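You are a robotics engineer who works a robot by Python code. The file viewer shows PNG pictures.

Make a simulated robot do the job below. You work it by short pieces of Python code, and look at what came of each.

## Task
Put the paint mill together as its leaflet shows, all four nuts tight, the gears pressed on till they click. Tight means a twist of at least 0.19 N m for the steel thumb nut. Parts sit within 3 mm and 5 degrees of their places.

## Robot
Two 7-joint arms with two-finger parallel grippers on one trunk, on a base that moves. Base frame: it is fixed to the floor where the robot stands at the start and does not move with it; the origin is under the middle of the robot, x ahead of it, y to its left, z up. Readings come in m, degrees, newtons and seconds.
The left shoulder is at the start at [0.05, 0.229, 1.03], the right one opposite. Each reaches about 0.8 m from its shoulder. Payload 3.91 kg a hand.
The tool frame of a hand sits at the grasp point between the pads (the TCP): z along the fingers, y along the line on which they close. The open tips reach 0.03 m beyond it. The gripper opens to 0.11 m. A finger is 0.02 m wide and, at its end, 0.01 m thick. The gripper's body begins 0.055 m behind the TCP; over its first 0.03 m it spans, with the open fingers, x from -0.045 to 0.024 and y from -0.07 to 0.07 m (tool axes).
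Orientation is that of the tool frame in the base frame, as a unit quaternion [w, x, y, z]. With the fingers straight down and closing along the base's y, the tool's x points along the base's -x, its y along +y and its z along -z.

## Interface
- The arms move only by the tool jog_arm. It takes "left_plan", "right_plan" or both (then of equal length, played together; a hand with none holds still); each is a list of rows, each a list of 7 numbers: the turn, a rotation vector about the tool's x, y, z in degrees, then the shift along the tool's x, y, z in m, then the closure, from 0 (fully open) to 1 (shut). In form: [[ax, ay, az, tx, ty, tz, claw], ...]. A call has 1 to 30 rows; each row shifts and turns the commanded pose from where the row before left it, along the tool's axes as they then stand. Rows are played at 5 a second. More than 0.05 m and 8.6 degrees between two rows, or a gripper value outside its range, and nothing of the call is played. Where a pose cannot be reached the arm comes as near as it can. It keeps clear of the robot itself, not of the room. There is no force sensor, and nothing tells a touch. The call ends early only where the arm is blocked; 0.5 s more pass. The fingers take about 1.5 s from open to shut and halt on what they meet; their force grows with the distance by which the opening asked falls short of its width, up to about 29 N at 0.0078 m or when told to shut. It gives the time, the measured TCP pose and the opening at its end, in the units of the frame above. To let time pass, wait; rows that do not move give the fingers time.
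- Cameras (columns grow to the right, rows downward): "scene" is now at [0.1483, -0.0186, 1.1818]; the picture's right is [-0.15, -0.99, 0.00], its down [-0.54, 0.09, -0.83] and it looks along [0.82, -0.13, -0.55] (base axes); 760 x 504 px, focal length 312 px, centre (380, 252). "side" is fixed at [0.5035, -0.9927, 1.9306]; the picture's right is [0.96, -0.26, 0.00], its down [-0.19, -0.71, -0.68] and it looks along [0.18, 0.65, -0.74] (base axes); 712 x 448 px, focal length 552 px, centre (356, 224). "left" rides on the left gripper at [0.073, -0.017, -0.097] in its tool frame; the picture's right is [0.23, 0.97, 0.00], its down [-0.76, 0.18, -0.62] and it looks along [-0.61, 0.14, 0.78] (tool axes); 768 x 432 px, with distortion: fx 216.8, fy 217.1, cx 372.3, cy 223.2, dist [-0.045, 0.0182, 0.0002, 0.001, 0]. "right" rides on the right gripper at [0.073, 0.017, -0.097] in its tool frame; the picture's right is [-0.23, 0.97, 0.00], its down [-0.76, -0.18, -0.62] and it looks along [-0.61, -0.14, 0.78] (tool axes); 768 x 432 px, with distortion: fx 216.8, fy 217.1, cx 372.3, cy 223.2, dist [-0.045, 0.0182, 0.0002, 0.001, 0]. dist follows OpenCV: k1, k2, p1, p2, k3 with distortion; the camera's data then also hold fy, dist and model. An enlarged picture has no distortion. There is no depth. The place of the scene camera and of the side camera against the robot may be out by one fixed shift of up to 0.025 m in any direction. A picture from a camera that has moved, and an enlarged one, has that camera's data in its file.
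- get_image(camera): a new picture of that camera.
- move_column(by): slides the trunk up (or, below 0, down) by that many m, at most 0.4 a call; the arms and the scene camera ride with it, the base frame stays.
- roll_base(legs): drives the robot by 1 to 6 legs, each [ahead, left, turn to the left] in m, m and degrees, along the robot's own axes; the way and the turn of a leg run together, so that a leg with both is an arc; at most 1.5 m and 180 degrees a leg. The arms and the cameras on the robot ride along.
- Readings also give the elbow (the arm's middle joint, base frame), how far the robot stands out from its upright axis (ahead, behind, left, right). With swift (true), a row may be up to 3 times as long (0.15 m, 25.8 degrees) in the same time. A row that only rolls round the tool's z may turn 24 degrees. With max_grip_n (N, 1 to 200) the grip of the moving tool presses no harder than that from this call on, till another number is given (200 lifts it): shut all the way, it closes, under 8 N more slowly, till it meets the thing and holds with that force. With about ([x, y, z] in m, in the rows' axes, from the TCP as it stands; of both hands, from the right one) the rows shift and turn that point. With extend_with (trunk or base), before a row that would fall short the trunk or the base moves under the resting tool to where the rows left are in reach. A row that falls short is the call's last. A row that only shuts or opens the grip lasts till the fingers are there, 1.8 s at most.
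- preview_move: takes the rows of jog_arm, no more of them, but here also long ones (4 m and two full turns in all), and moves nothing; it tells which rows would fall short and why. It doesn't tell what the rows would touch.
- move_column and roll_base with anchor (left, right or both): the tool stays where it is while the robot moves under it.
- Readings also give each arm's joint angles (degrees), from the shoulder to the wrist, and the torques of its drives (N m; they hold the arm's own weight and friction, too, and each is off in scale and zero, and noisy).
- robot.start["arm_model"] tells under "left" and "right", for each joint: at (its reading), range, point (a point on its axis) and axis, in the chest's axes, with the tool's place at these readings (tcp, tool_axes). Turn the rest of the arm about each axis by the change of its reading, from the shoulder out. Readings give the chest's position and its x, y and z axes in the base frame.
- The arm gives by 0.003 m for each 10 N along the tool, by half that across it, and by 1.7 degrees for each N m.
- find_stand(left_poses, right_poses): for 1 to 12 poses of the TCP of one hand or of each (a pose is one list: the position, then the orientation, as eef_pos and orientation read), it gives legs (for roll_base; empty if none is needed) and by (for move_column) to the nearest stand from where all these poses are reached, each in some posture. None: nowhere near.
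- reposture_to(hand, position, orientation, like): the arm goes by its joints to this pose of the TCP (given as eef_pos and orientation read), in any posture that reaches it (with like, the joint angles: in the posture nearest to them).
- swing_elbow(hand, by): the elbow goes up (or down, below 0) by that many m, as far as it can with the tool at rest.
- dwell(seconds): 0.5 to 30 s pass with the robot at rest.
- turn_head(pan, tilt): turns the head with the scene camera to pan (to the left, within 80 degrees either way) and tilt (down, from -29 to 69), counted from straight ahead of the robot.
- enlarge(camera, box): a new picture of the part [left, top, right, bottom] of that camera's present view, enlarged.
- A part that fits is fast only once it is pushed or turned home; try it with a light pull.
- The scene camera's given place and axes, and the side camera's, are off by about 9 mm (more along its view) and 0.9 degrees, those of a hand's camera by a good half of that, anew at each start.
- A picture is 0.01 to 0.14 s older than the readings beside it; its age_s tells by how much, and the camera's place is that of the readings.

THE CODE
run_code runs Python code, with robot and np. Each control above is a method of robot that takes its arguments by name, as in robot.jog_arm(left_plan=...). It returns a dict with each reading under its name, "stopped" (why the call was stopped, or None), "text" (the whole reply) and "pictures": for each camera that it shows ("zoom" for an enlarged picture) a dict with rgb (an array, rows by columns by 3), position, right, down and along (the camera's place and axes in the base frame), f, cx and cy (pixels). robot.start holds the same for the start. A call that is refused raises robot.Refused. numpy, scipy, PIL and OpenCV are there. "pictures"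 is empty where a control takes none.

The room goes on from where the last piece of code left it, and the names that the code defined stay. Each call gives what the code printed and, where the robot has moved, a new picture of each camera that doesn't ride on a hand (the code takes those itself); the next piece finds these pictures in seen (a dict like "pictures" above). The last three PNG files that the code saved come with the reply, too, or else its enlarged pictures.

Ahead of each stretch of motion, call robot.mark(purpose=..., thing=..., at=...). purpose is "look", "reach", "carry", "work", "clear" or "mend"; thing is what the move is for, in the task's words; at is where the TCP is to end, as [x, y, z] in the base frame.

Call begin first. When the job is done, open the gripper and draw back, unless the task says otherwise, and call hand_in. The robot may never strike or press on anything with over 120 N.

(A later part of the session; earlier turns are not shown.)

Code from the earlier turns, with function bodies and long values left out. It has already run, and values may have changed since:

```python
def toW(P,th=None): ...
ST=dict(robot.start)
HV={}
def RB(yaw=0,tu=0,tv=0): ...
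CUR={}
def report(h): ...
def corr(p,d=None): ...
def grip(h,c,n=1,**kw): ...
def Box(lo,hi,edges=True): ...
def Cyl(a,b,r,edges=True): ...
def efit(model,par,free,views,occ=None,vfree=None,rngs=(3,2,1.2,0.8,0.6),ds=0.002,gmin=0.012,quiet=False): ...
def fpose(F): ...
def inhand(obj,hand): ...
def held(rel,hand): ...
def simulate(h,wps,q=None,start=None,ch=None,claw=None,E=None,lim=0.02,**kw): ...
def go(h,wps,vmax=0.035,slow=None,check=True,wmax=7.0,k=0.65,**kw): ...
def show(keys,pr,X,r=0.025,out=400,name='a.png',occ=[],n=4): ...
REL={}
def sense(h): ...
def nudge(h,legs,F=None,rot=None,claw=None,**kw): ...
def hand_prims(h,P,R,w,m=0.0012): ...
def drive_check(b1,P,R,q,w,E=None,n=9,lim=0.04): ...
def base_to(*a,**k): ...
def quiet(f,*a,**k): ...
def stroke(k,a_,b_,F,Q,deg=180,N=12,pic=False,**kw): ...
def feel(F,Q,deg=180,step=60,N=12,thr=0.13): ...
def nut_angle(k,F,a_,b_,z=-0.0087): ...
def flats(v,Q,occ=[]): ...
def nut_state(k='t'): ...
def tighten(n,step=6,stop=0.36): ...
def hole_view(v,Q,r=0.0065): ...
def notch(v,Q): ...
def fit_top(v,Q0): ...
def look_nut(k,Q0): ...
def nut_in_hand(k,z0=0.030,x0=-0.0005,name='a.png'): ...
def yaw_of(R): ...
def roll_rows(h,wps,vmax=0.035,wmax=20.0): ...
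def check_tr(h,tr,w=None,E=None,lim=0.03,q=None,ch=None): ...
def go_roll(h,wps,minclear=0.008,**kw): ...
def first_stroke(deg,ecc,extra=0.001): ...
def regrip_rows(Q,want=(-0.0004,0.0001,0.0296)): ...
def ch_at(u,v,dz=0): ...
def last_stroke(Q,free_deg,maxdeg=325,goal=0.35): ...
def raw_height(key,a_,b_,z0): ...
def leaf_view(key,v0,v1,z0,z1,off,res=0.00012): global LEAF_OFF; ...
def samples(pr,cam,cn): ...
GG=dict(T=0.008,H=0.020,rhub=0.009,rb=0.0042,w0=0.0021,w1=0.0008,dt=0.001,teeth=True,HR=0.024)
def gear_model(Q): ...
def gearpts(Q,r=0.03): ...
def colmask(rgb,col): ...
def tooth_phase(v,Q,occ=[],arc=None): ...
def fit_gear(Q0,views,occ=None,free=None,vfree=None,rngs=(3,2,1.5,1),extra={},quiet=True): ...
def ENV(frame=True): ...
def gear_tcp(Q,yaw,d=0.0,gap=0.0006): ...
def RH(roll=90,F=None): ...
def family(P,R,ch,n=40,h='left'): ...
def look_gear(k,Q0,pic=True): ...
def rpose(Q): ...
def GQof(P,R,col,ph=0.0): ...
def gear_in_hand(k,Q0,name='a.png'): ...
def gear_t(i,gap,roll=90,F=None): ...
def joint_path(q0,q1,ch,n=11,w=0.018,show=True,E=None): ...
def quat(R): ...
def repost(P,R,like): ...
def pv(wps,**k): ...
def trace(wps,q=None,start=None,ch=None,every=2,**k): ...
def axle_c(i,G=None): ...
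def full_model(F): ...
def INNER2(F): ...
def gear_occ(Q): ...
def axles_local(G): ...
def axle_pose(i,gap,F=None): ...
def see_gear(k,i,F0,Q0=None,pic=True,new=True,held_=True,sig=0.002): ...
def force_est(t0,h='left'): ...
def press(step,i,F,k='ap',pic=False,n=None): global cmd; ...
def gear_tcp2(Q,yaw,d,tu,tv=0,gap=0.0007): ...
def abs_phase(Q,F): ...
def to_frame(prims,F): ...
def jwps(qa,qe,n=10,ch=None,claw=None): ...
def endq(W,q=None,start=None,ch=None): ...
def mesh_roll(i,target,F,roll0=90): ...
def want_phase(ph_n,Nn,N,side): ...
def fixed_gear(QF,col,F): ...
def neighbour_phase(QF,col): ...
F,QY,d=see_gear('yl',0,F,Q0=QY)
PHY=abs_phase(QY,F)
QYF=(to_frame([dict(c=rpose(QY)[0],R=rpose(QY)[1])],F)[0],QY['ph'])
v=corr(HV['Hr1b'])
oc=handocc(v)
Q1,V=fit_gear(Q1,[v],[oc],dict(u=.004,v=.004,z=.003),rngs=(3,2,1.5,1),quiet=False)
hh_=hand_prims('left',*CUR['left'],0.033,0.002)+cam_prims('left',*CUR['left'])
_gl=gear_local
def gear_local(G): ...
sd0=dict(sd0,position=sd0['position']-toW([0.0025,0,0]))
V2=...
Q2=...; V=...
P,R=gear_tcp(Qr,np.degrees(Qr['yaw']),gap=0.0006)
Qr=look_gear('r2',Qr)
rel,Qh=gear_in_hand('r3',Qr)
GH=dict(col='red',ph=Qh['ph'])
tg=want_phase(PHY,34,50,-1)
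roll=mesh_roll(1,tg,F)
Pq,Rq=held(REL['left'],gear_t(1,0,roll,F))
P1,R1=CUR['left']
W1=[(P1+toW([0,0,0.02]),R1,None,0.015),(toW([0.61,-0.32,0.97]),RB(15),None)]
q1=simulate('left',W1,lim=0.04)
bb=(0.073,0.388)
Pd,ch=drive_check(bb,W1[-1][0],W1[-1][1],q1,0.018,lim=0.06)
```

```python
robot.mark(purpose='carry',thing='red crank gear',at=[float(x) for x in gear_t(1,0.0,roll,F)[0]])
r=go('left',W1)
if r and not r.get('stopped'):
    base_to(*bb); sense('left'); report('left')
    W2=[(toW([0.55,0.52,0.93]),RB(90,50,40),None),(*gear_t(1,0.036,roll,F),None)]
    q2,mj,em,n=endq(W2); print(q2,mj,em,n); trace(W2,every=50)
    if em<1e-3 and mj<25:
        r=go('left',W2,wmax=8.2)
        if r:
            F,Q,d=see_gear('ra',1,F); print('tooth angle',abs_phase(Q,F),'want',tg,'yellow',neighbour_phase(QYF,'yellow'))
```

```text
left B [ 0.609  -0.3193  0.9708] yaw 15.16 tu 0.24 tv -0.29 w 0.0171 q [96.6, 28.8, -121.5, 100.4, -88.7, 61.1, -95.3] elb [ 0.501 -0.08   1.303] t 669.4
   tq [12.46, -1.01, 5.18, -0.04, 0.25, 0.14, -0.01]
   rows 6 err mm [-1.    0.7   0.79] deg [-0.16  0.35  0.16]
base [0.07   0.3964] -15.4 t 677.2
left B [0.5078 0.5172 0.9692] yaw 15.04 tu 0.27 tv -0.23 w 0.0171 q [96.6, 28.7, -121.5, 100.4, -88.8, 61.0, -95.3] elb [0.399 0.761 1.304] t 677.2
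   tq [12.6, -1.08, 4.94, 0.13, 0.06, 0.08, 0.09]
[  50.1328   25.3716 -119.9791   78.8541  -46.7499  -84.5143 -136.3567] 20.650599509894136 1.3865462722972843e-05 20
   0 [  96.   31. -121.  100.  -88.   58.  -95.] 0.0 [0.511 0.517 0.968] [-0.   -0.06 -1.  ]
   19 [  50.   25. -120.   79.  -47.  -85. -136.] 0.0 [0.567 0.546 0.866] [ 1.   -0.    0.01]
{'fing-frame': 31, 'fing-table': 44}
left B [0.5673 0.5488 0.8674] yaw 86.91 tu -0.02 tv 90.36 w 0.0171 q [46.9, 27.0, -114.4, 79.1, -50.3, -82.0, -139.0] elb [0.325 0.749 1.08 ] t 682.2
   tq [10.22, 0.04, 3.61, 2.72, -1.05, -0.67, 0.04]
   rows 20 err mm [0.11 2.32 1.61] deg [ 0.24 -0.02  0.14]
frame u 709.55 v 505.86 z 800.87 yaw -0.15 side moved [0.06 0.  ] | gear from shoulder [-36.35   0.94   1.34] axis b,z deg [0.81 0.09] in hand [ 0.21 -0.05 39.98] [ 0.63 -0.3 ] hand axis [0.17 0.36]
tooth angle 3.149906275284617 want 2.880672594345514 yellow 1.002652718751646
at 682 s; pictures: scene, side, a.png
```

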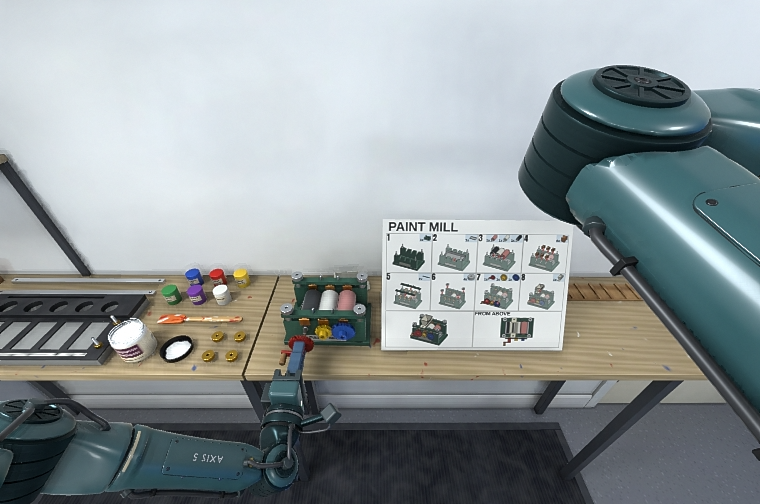

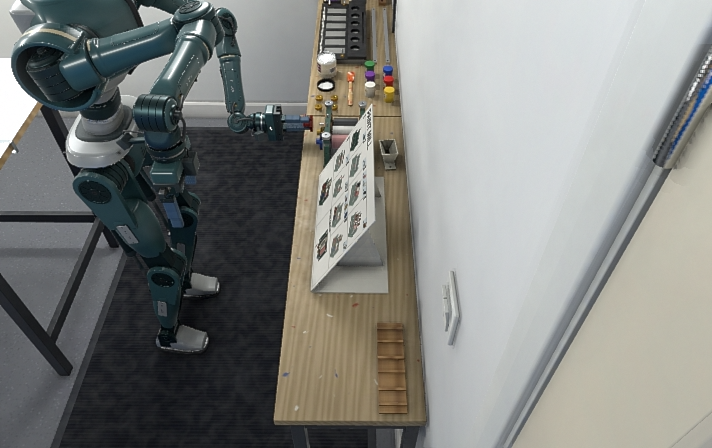

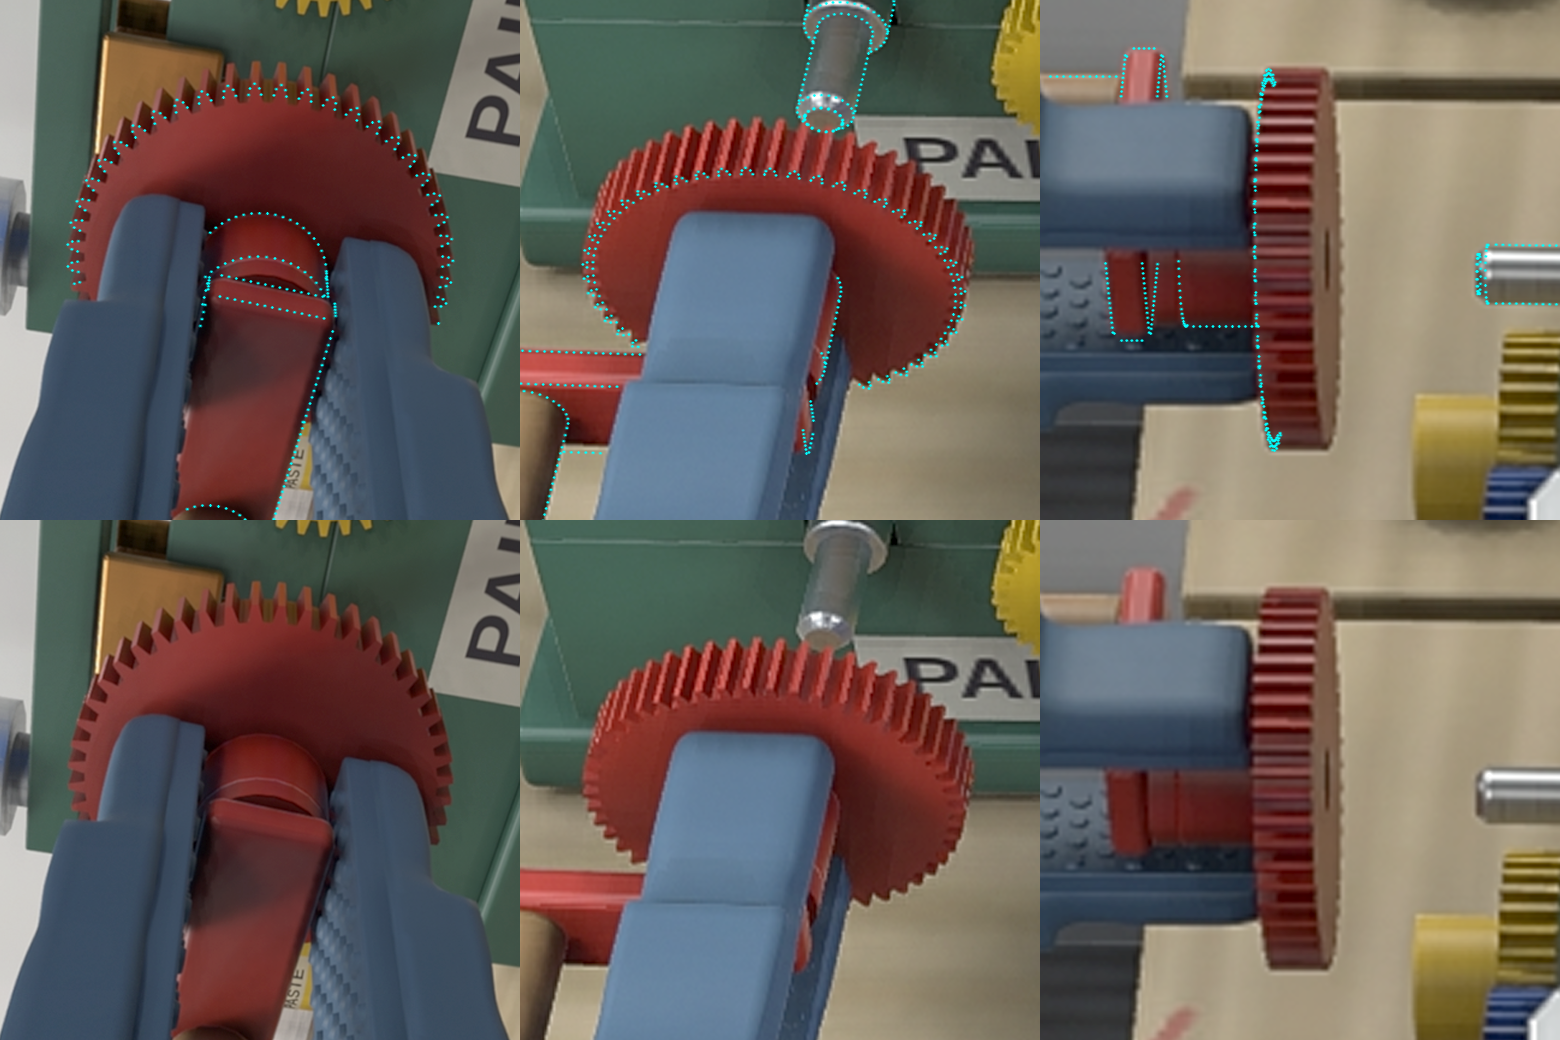

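```python
REL['left']=inhand(rpose(Q),CUR['left']); GH['ph']=Q['ph']
nudge('left',[((0.012,-d[1]+0.0005,-d[2]),2),((-0.0185-d[0]-0.012,0,0),2)],F=F,rot=(-0.22,0,-0.7))
F,Q,d=see_gear('rb',1,F); py=neighbour_phase(QYF,'yellow'); print('tooth angle',abs_phase(Q,F),'want',want_phase(py,34,50,-1))
```

```text
left B [0.585  0.5465 0.8668] yaw 87.31 tu 0.70 tv 90.41 w 0.0171 q [48.7, 25.6, -115.4, 76.1, -49.1, -79.8, -136.8] elb [0.327 0.74  1.086] t 683.6
   tq [9.89, -0.33, 3.22, 2.47, -1.08, -0.73, 0.05]
   asked [17.85 -0.44 -1.34] joints say [17.64 -1.71  0.42]
frame u 709.43 v 504.93 z 801.28 yaw -0.12 side moved [ 0.1 -0. ] | gear from shoulder [-18.44  -0.79   0.36] axis b,z deg [-0.04  0.24] in hand [ 0.1  -0.07 40.06] [ 0.54 -0.19] hand axis [-0.59  0.41]
tooth angle 2.8313055947017327 want 2.930136011256512
at 684 s; pictures: scene, side, a.png
```

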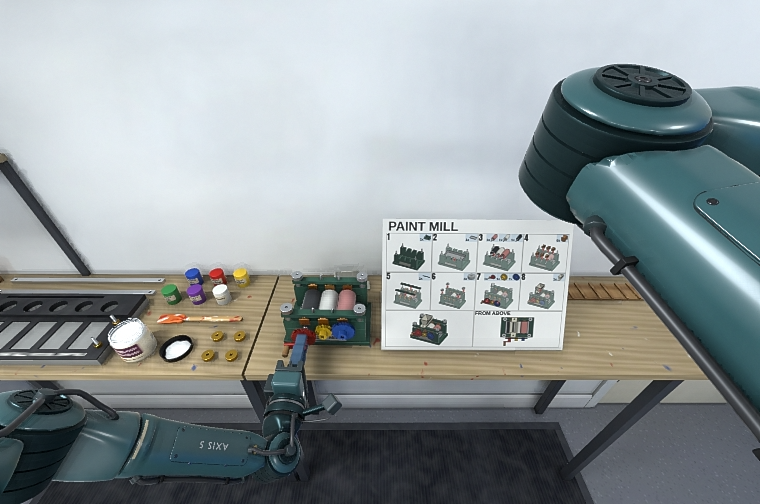

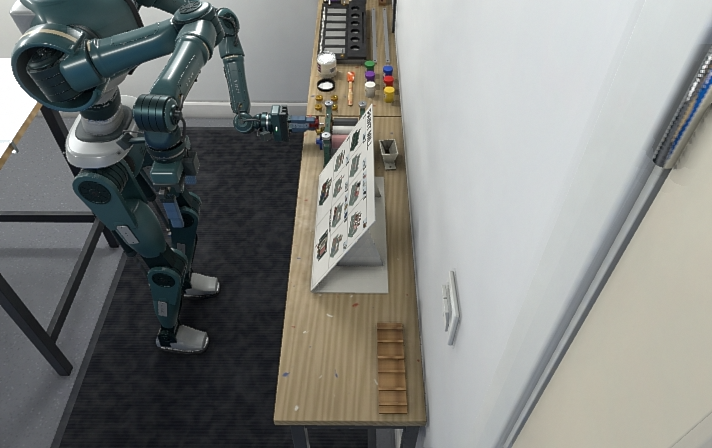

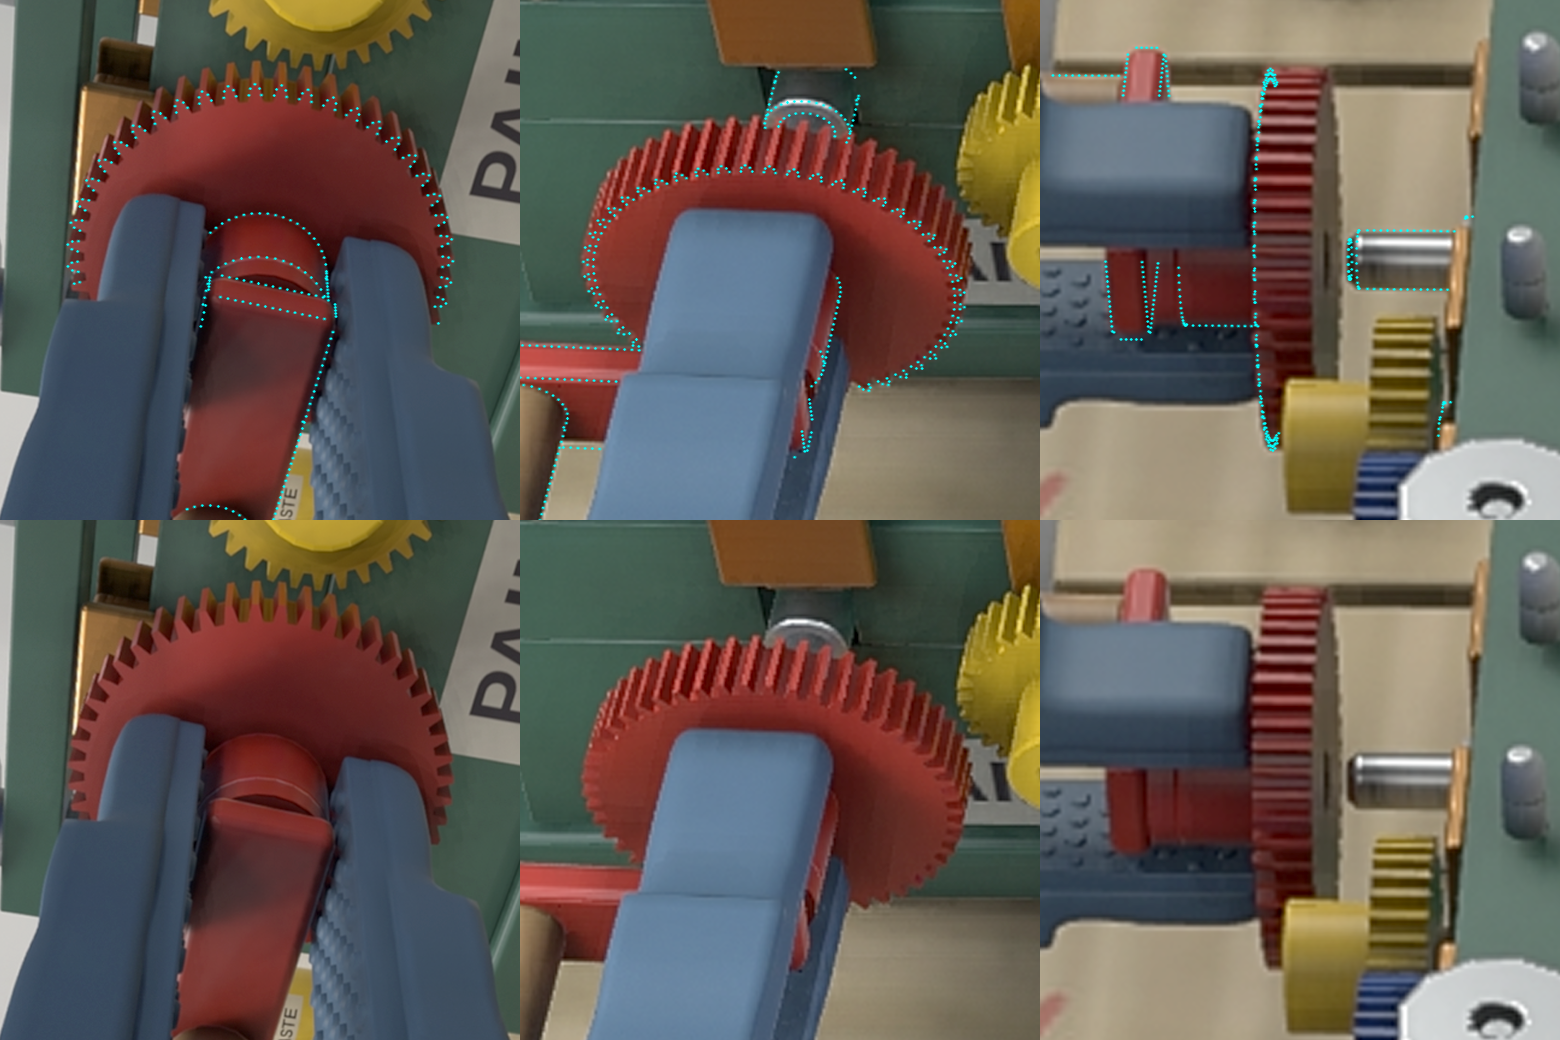

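```python
TQ0=np.array(ST['left_joint torques'])
nudge('left',[((0.0015,0.0007,-0.0005),2),((-0.0105-d[0]-0.0015,0,0),4)],F=F); print(force_est(TQ0))
F,Q,d=see_gear('rc',1,F); py=neighbour_phase(QYF,'yellow'); print('tooth angle',abs_phase(Q,F),'want',want_phase(py,34,50,-1))
```

```text
left B [0.5933 0.5465 0.8665] yaw 87.28 tu 0.76 tv 90.36 w 0.0171 q [49.0, 25.0, -115.1, 74.4, -48.9, -78.5, -136.2] elb [0.332 0.739 1.085] t 685.0
   tq [10.48, -0.66, 3.15, 1.95, -0.84, -0.68, 0.02]
   asked [ 7.94  0.7  -0.5 ] joints say [ 8.48  0.   -0.51]
[ 1.6999  0.3771 -0.8067]
frame u 709.57 v 504.46 z 801.66 yaw -0.13 side moved [ 0.1  -0.02] | gear from shoulder [-10.39  -0.37  -0.29] axis b,z deg [0.04 0.25] in hand [ 0.1  -0.1  40.01] [ 0.66 -0.15] hand axis [-0.63  0.36]
tooth angle 2.9398466947954707 want 2.911705303468748
at 685 s; pictures: scene, side, a.png
```

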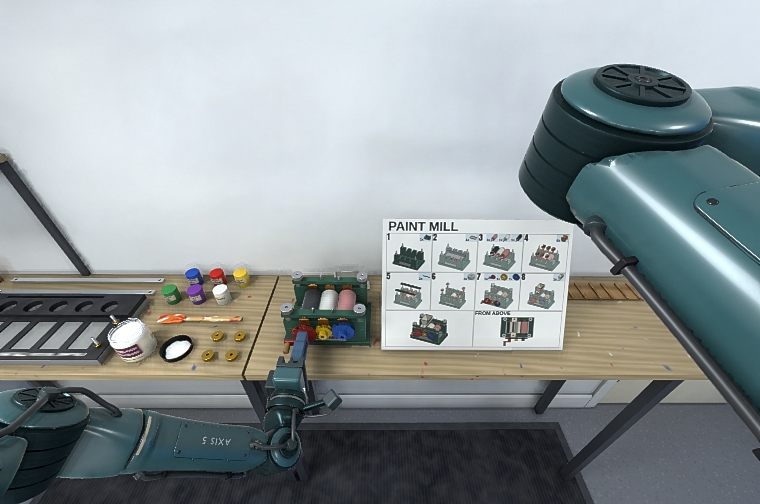

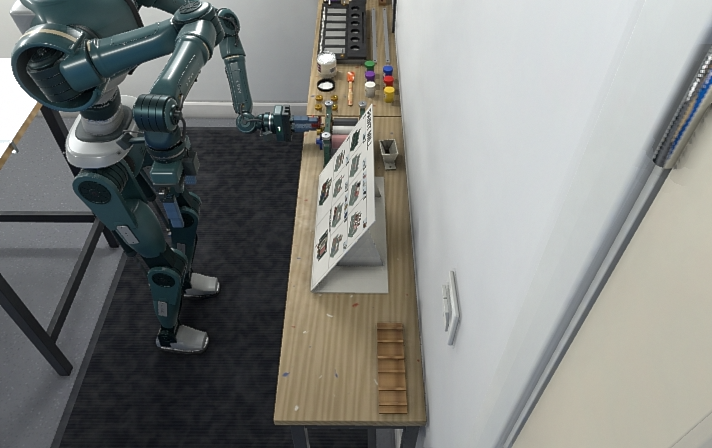

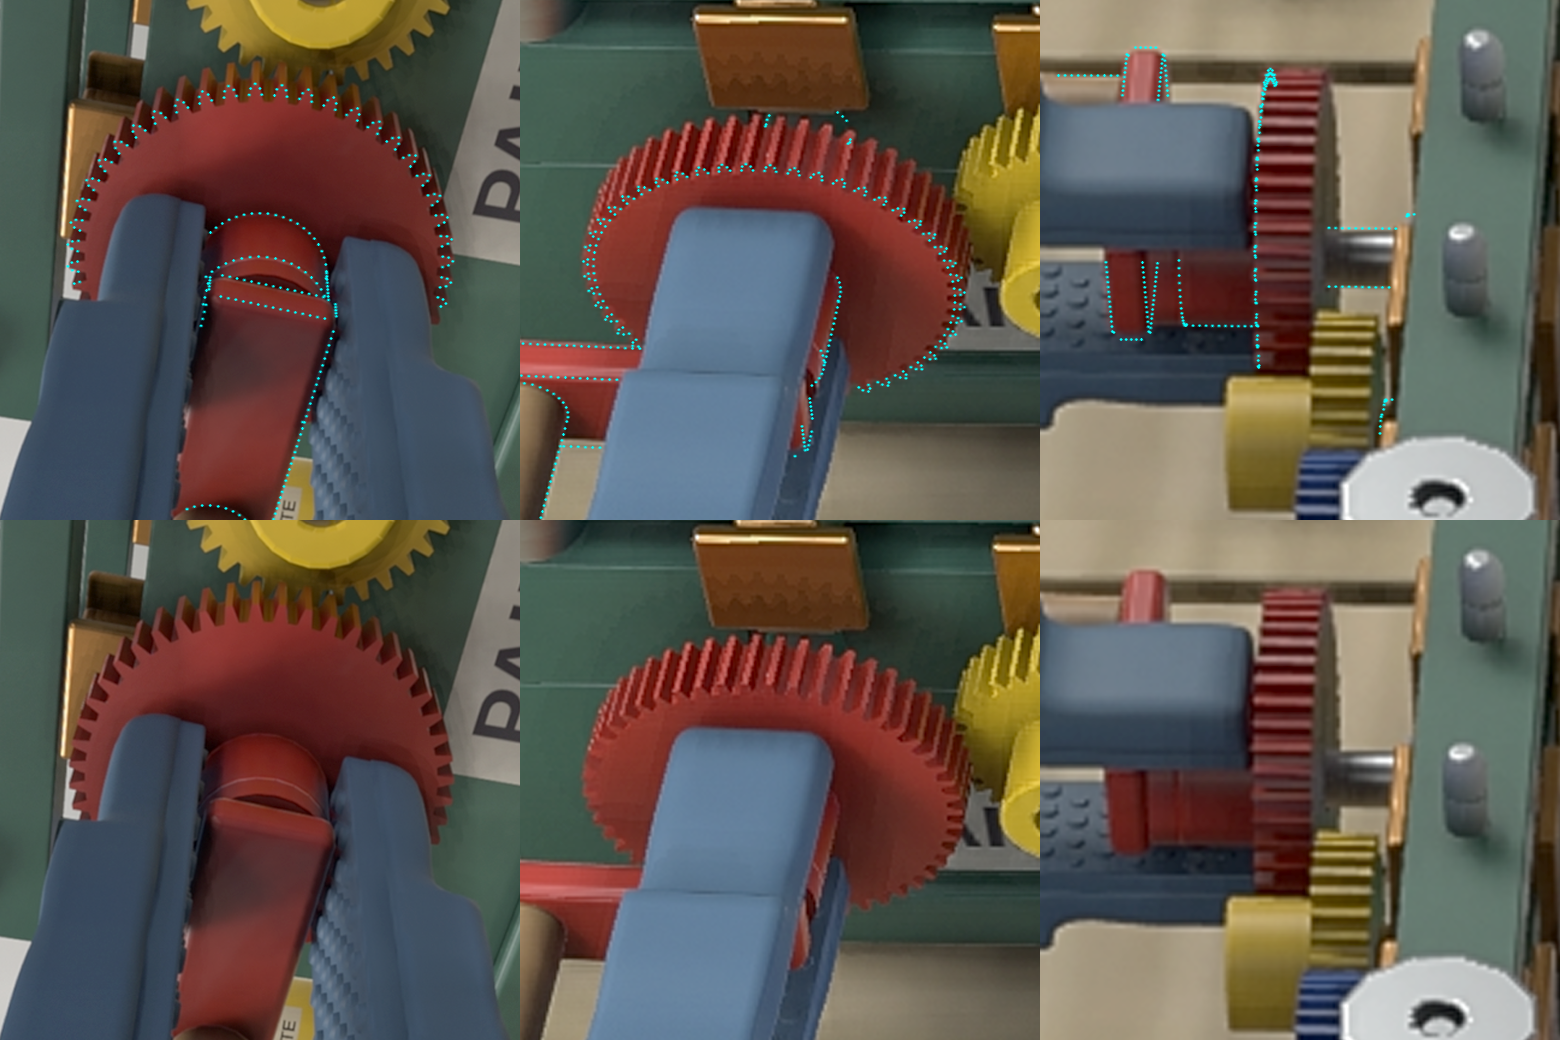

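```python
robot.mark(purpose='work',thing='red crank gear',at=[float(x) for x in gear_t(1,0.0,roll,F)[0]])
TQ0=np.array(ST['left_joint torques']); cmd=d[0]
F,Q,d=press(0.002-cmd,1,F,k='rd',n=7)
if d[0]>-0.0015:
    F,Q,d=press(0.007,1,F,k='re',n=4)
    F,Q,d=press(0.0045,1,F,k='rf',pic=True,n=3)
else: see_gear('rd',1,F,new=False)
```

```text
aim 2.0 force [ 1.6 -0.5  0.6] tq [11.23, -0.37, 3.71, 1.75, -1.06, -0.68, 0.09]
frame u 709.56 v 504.76 z 800.44 yaw -0.14 side moved [0.12 0.  ] | gear from shoulder [ 0.27  0.43 -0.35] axis b,z deg [-0.2  -0.09] in hand [ 0.11  0.03 40.08] [ 0.37 -0.35] hand axis [-0.59  0.24]
aim 9.0 force [17.7 -2.1 -4. ] tq [15.34, -0.7, 5.87, -1.23, -0.64, 0.34, 0.05]
frame u 710.38 v 504.67 z 800.04 yaw -0.13 side moved [ 0.13 -0.02] | gear from shoulder [ 0.28  0.06 -0.34] axis b,z deg [-0.1  -0.07] in hand [ 0.08  0.04 40.04] [ 0.45 -0.46] hand axis [-0.57  0.36]
aim 13.5 force [23.7 -2.4 -6.8] tq [16.71, -1.23, 6.27, -2.25, -0.2, 0.81, 0.06]
frame u 710.37 v 504.59 z 799.85 yaw -0.18 side moved [ 0.13 -0.02] | gear from shoulder [ 0.22  0.03 -0.24] axis b,z deg [ 0.16 -0.04] in hand [-0.13 -0.05 38.77] [ 0.72 -0.34] hand axis [-0.58  0.27]
at 688 s; pictures: scene, side, a.png
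```

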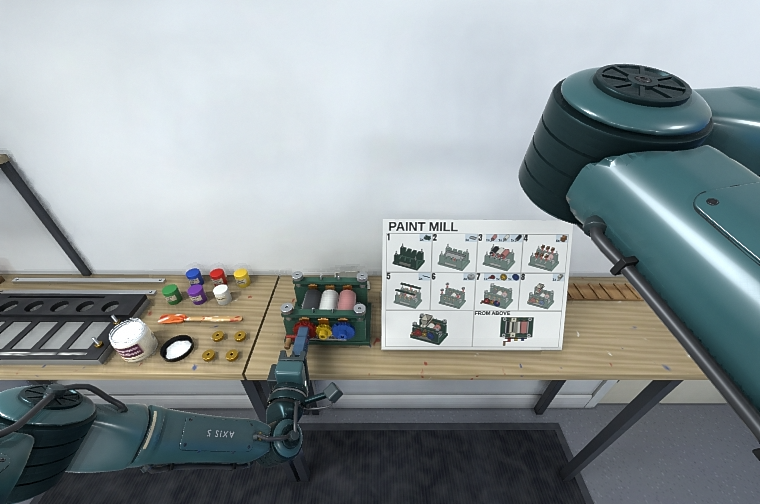

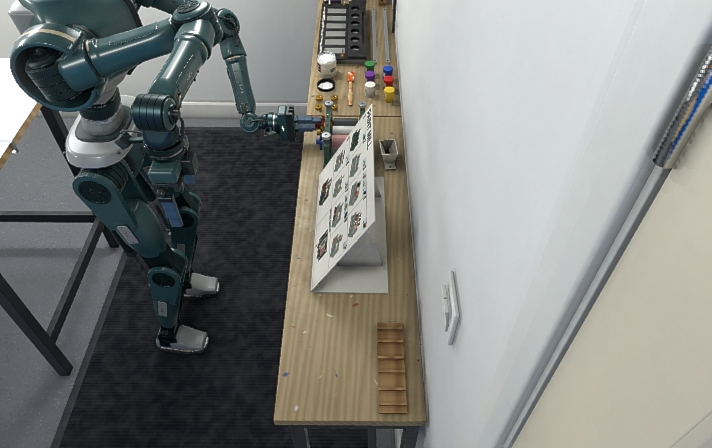

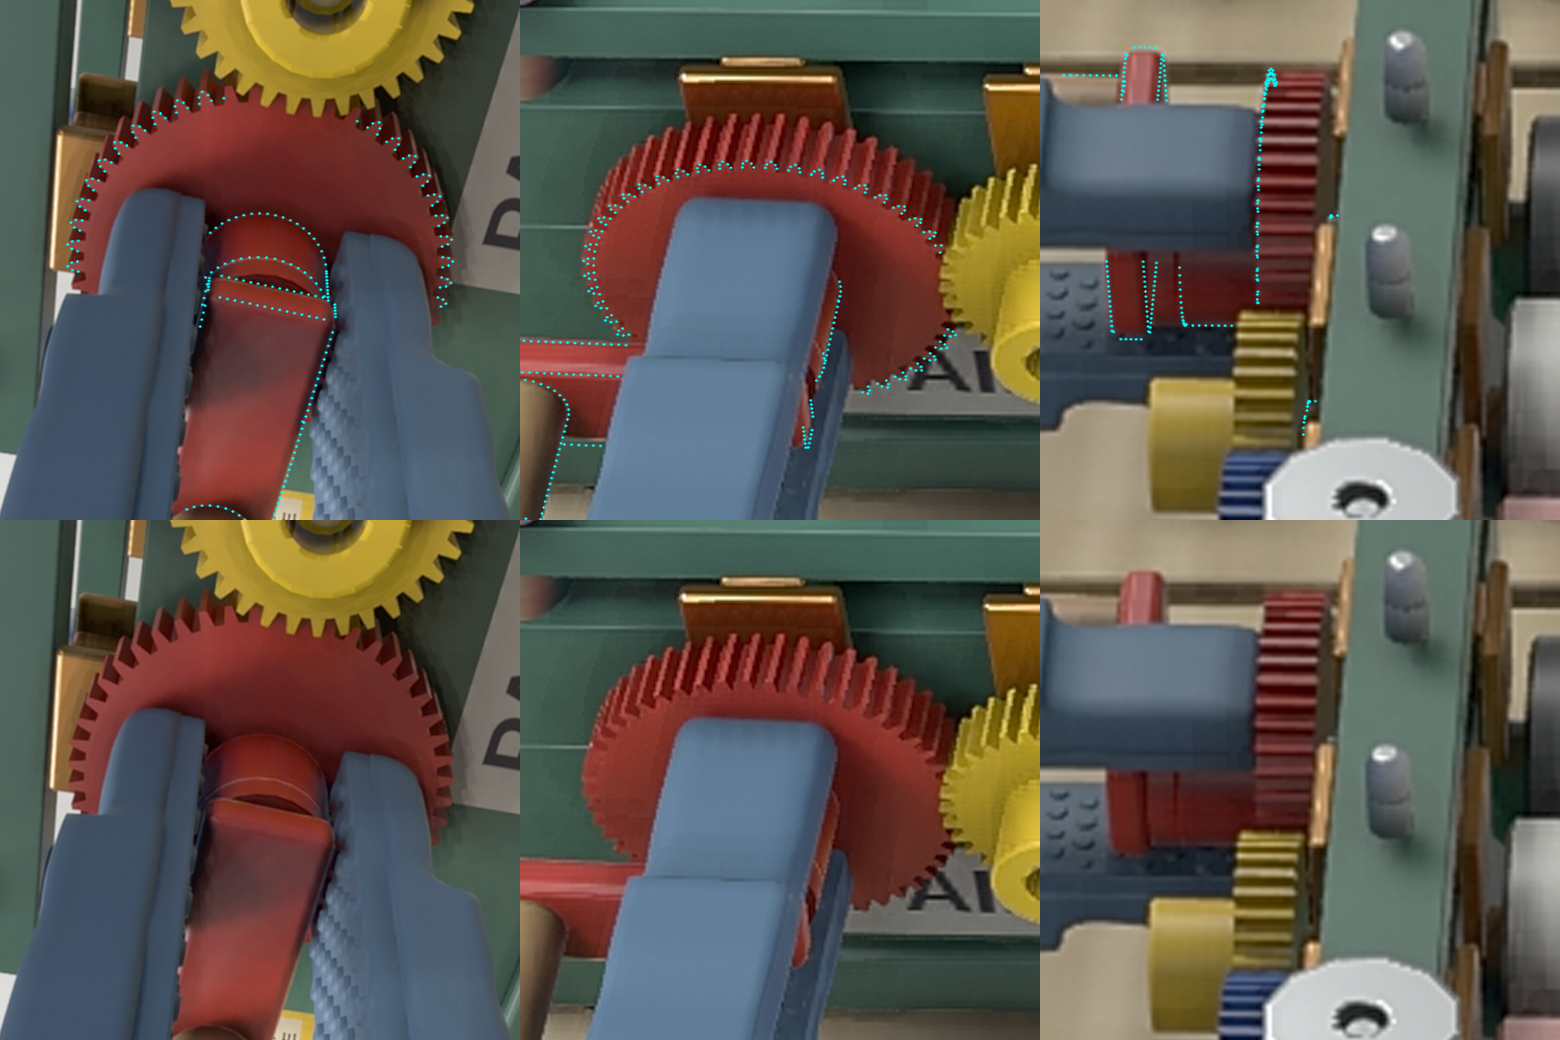

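```python
REL['left']=inhand(rpose(Q),CUR['left']); GH['ph']=Q['ph']
F,Q,d=press(-0.0003-cmd,1,F,k='rg',n=6)
if d[0]>-0.0014:
    F,Q,d=press(-0.0018,1,F,k='rh',pic=True,n=2)
print('tooth angle',abs_phase(Q,F))
```

```text
aim -0.3 force [-3.4  1.1  1.7] tq [9.58, 0.48, 3.12, 2.18, -0.98, -1.11, 0.13]
frame u 709.52 v 504.83 z 801.17 yaw -0.19 side moved [ 0.08 -0.03] | gear from shoulder [-0.91  0.13 -0.25] axis b,z deg [0.11 0.03] in hand [-0.21  0.02 38.97] [ 0.72 -0.31] hand axis [-0.61  0.3 ]
aim -2.1 force [ 0.1 -0.3  2.5] tq [11.07, -0.38, 4.19, 1.59, -1.35, -1.02, 0.04]
frame u 709.42 v 504.33 z 800.67 yaw -0.22 side moved [ 0.08 -0.03] | gear from shoulder [-5.61  0.43  0.26] axis b,z deg [ 0.33 -0.02] in hand [-0.15 -0.05 38.77] [ 0.8  -0.26] hand axis [-0.48  0.2 ]
tooth angle 3.067864843753115
at 691 s; pictures: scene, side, a.png
```

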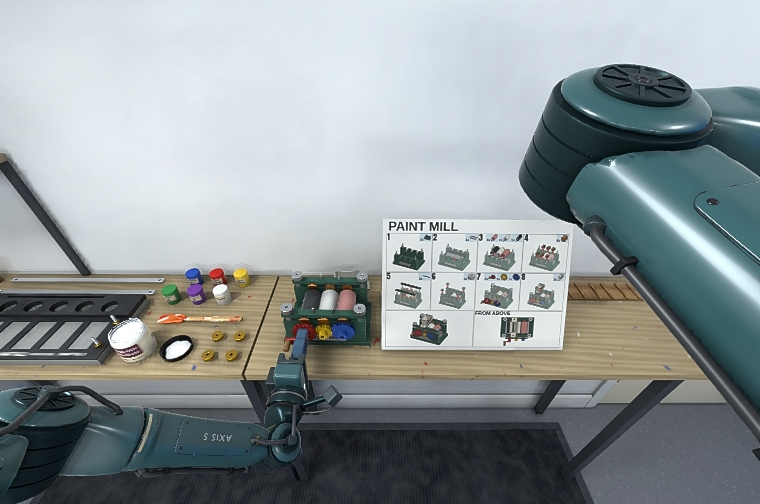

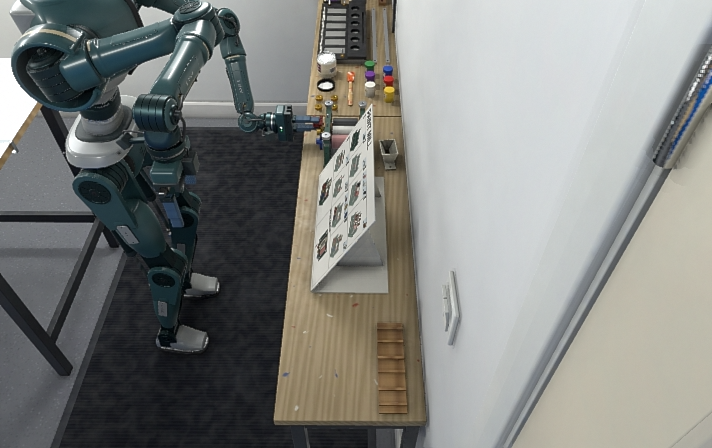

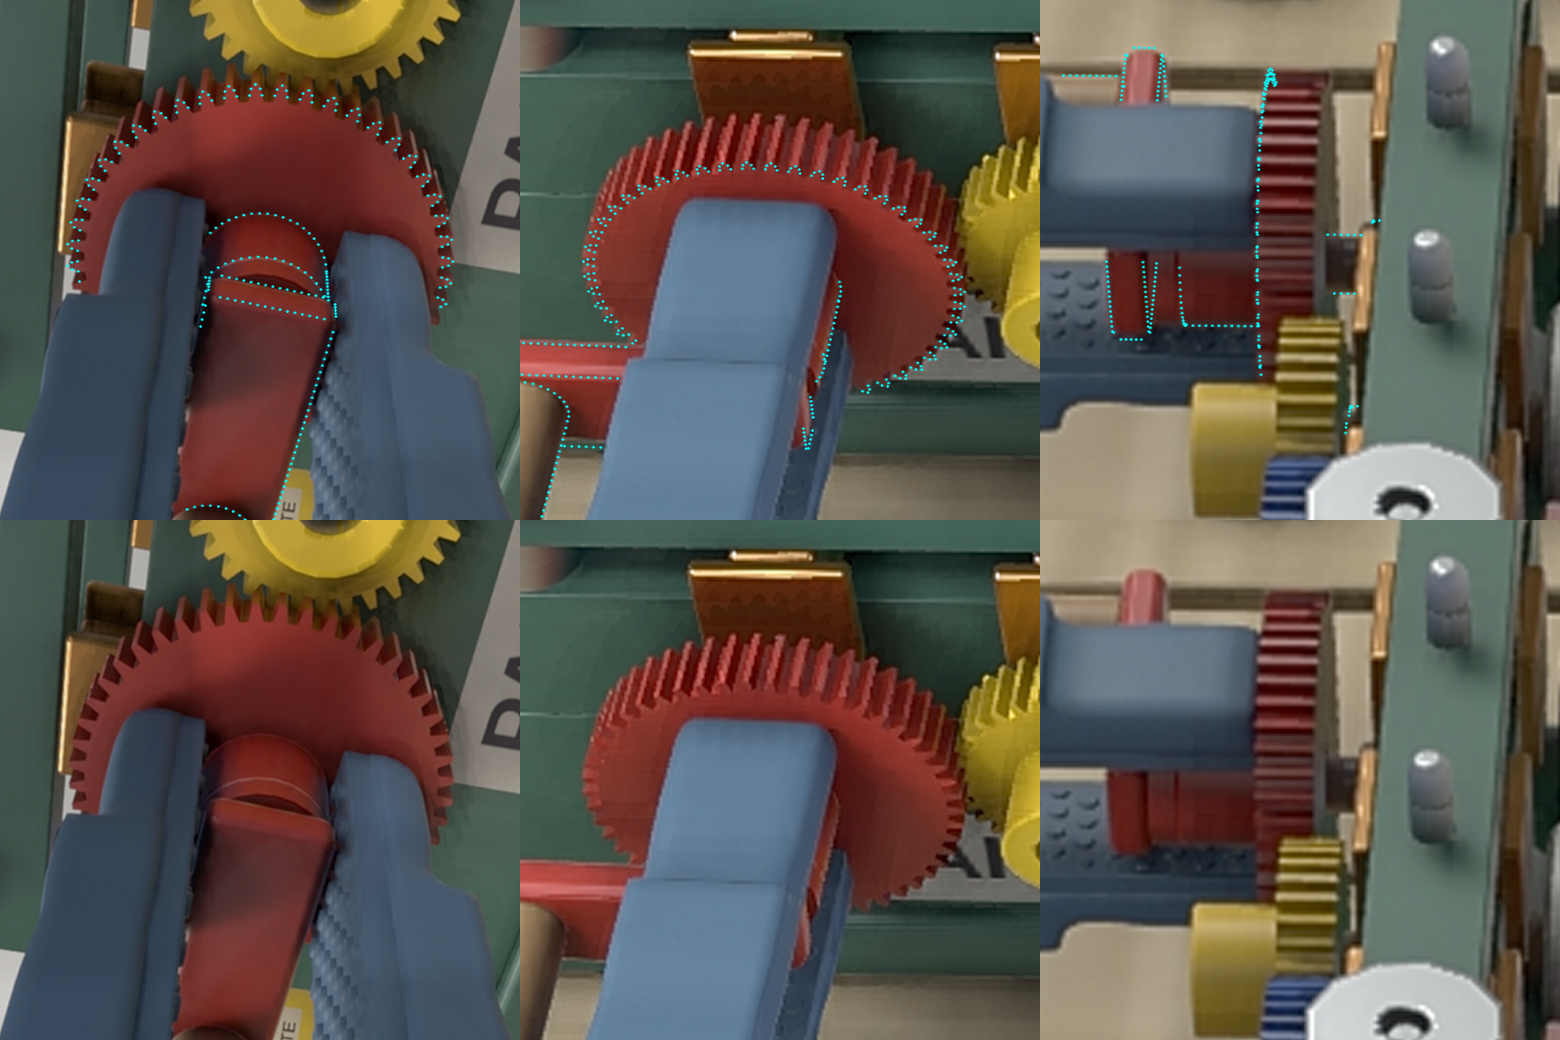

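```python
robot.mark(purpose='mend',thing='red crank gear',at=[float(x) for x in gear_t(1,0.018,roll,F)[0]])
nudge('left',[((-0.018-d[0],-0.0002,-0.0002),4)],F=F)
F,Q,d=see_gear('ri',1,F); py=neighbour_phase(QYF,'yellow'); print('tooth angle',abs_phase(Q,F),'want',want_phase(py,34,50,-1))
```

```text
left B [0.5881 0.5469 0.8664] yaw 87.32 tu 0.70 tv 90.41 w 0.0171 q [48.5, 25.6, -114.6, 75.5, -49.5, -79.0, -136.8] elb [0.329 0.743 1.083] t 692.1
   tq [9.88, 0.23, 3.47, 2.3, -1.11, -0.76, -0.04]
   asked [-12.39  -0.2   -0.2 ] joints say [-10.79  -0.38   0.59]
frame u 709.62 v 504.38 z 801.23 yaw -0.13 side moved [ 0.08 -0.04] | gear from shoulder [-16.66   0.48  -0.1 ] axis b,z deg [0.17 0.14] in hand [-0.21 -0.   38.91] [ 0.72 -0.3 ] hand axis [-0.57  0.41]
tooth angle 2.9294540178053645 want 2.9646777245381717
at 692 s; pictures: scene, side, a.png
```

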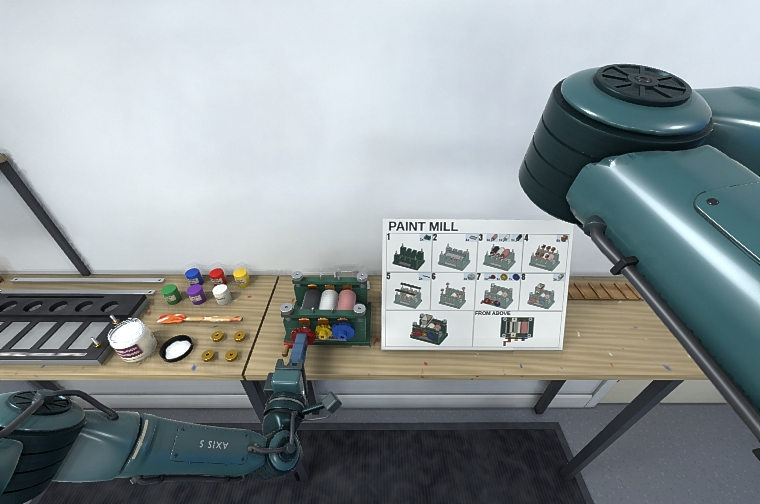

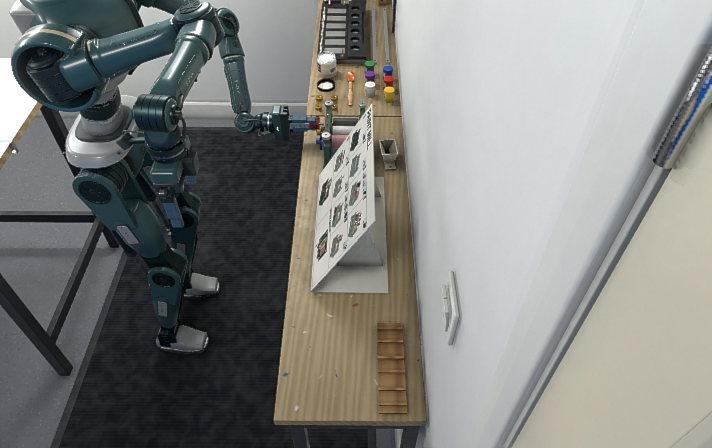

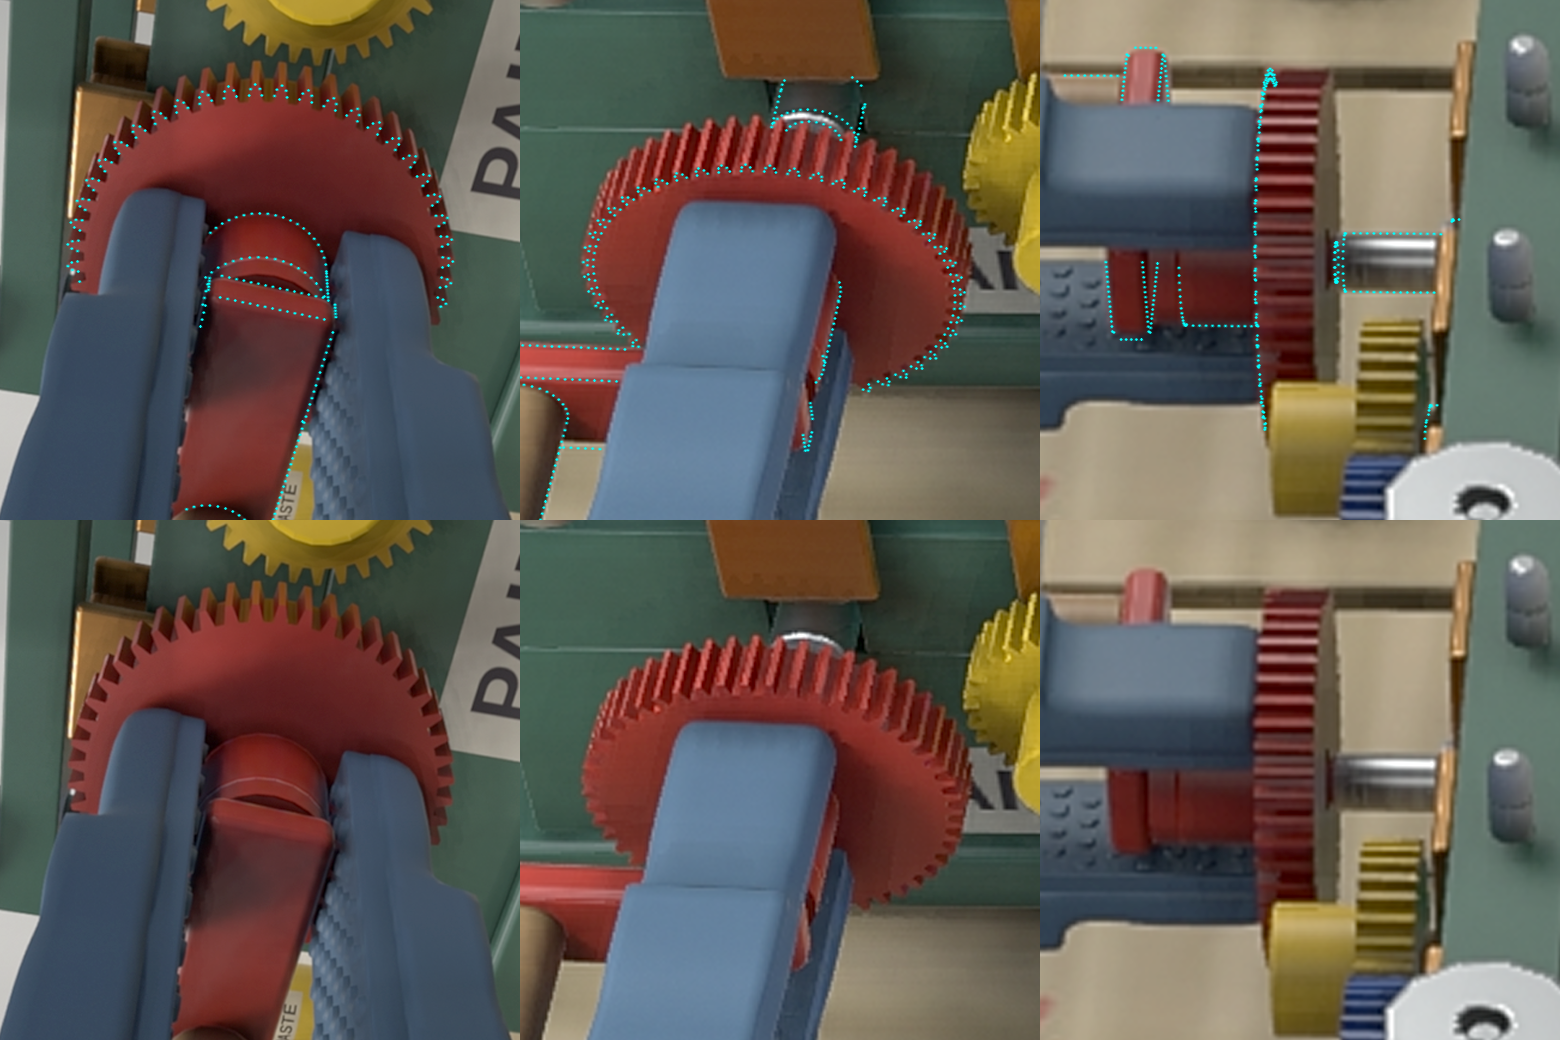

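```python
robot.mark(purpose='work',thing='red crank gear',at=[float(x) for x in gear_t(1,0.0,roll,F)[0]])
cmd=d[0]
F,Q,d=press(-0.0045-cmd,1,F,k='rj',n=6); TQ0=np.array(ST['left_joint torques'])
for j,st in enumerate((0.002,0.002,0.002)):
    F,Q,d=press(st,1,F,k='rk%d'%j,n=1)
```

```text
aim -4.5 force [ 1.3 -0.1  0.2] tq [10.86, -0.18, 3.66, 1.67, -0.92, -0.68, 0.03]
frame u 709.47 v 504.53 z 800.90 yaw -0.08 side moved [ 0.09 -0.02] | gear from shoulder [-4.87 -0.03 -0.12] axis b,z deg [-0.04  0.06] in hand [-0.09 -0.01 38.67] [ 0.63 -0.36] hand axis [-0.68  0.4 ]
aim -2.5 force [-0.7 -0.4  0.1] tq [10.82, -0.9, 3.61, 2.22, -0.94, -0.66, 0.09]
frame u 709.38 v 504.88 z 800.90 yaw -0.11 side moved [ 0.08 -0.03] | gear from shoulder [-2.11 -0.   -0.3 ] axis b,z deg [-0.02  0.3 ] in hand [-0.12 -0.08 38.76] [ 0.59 -0.15] hand axis [-0.61  0.42]
aim -0.5 force [ 1.7 -0.3 -0.3] tq [11.85, -0.43, 3.79, 1.84, -0.88, -0.59, 0.04]
frame u 709.56 v 504.94 z 800.34 yaw -0.19 side moved [ 0.1  -0.02] | gear from shoulder [-1.19 -0.09 -0.39] axis b,z deg [0.09 0.2 ] in hand [-0.13 -0.04 38.75] [ 0.68 -0.19] hand axis [-0.6   0.36]
aim 1.5 force [ 0.2 -0.6  0.9] tq [11.54, -0.56, 3.7, 1.7, -1.16, -0.73, 0.08]
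frame u 709.55 v 504.93 z 800.67 yaw -0.25 side moved [ 0.13 -0.01] | gear from shoulder [ 0.07  0.11 -0.36] axis b,z deg [ 0.16 -0.14] in hand [-0.13  0.05 38.83] [ 0.63 -0.49] hand axis [-0.49  0.32]
at 695 s; pictures: scene, side, 3046_zoom.png, 3048_zoom.png, 3049_zoom.png
```

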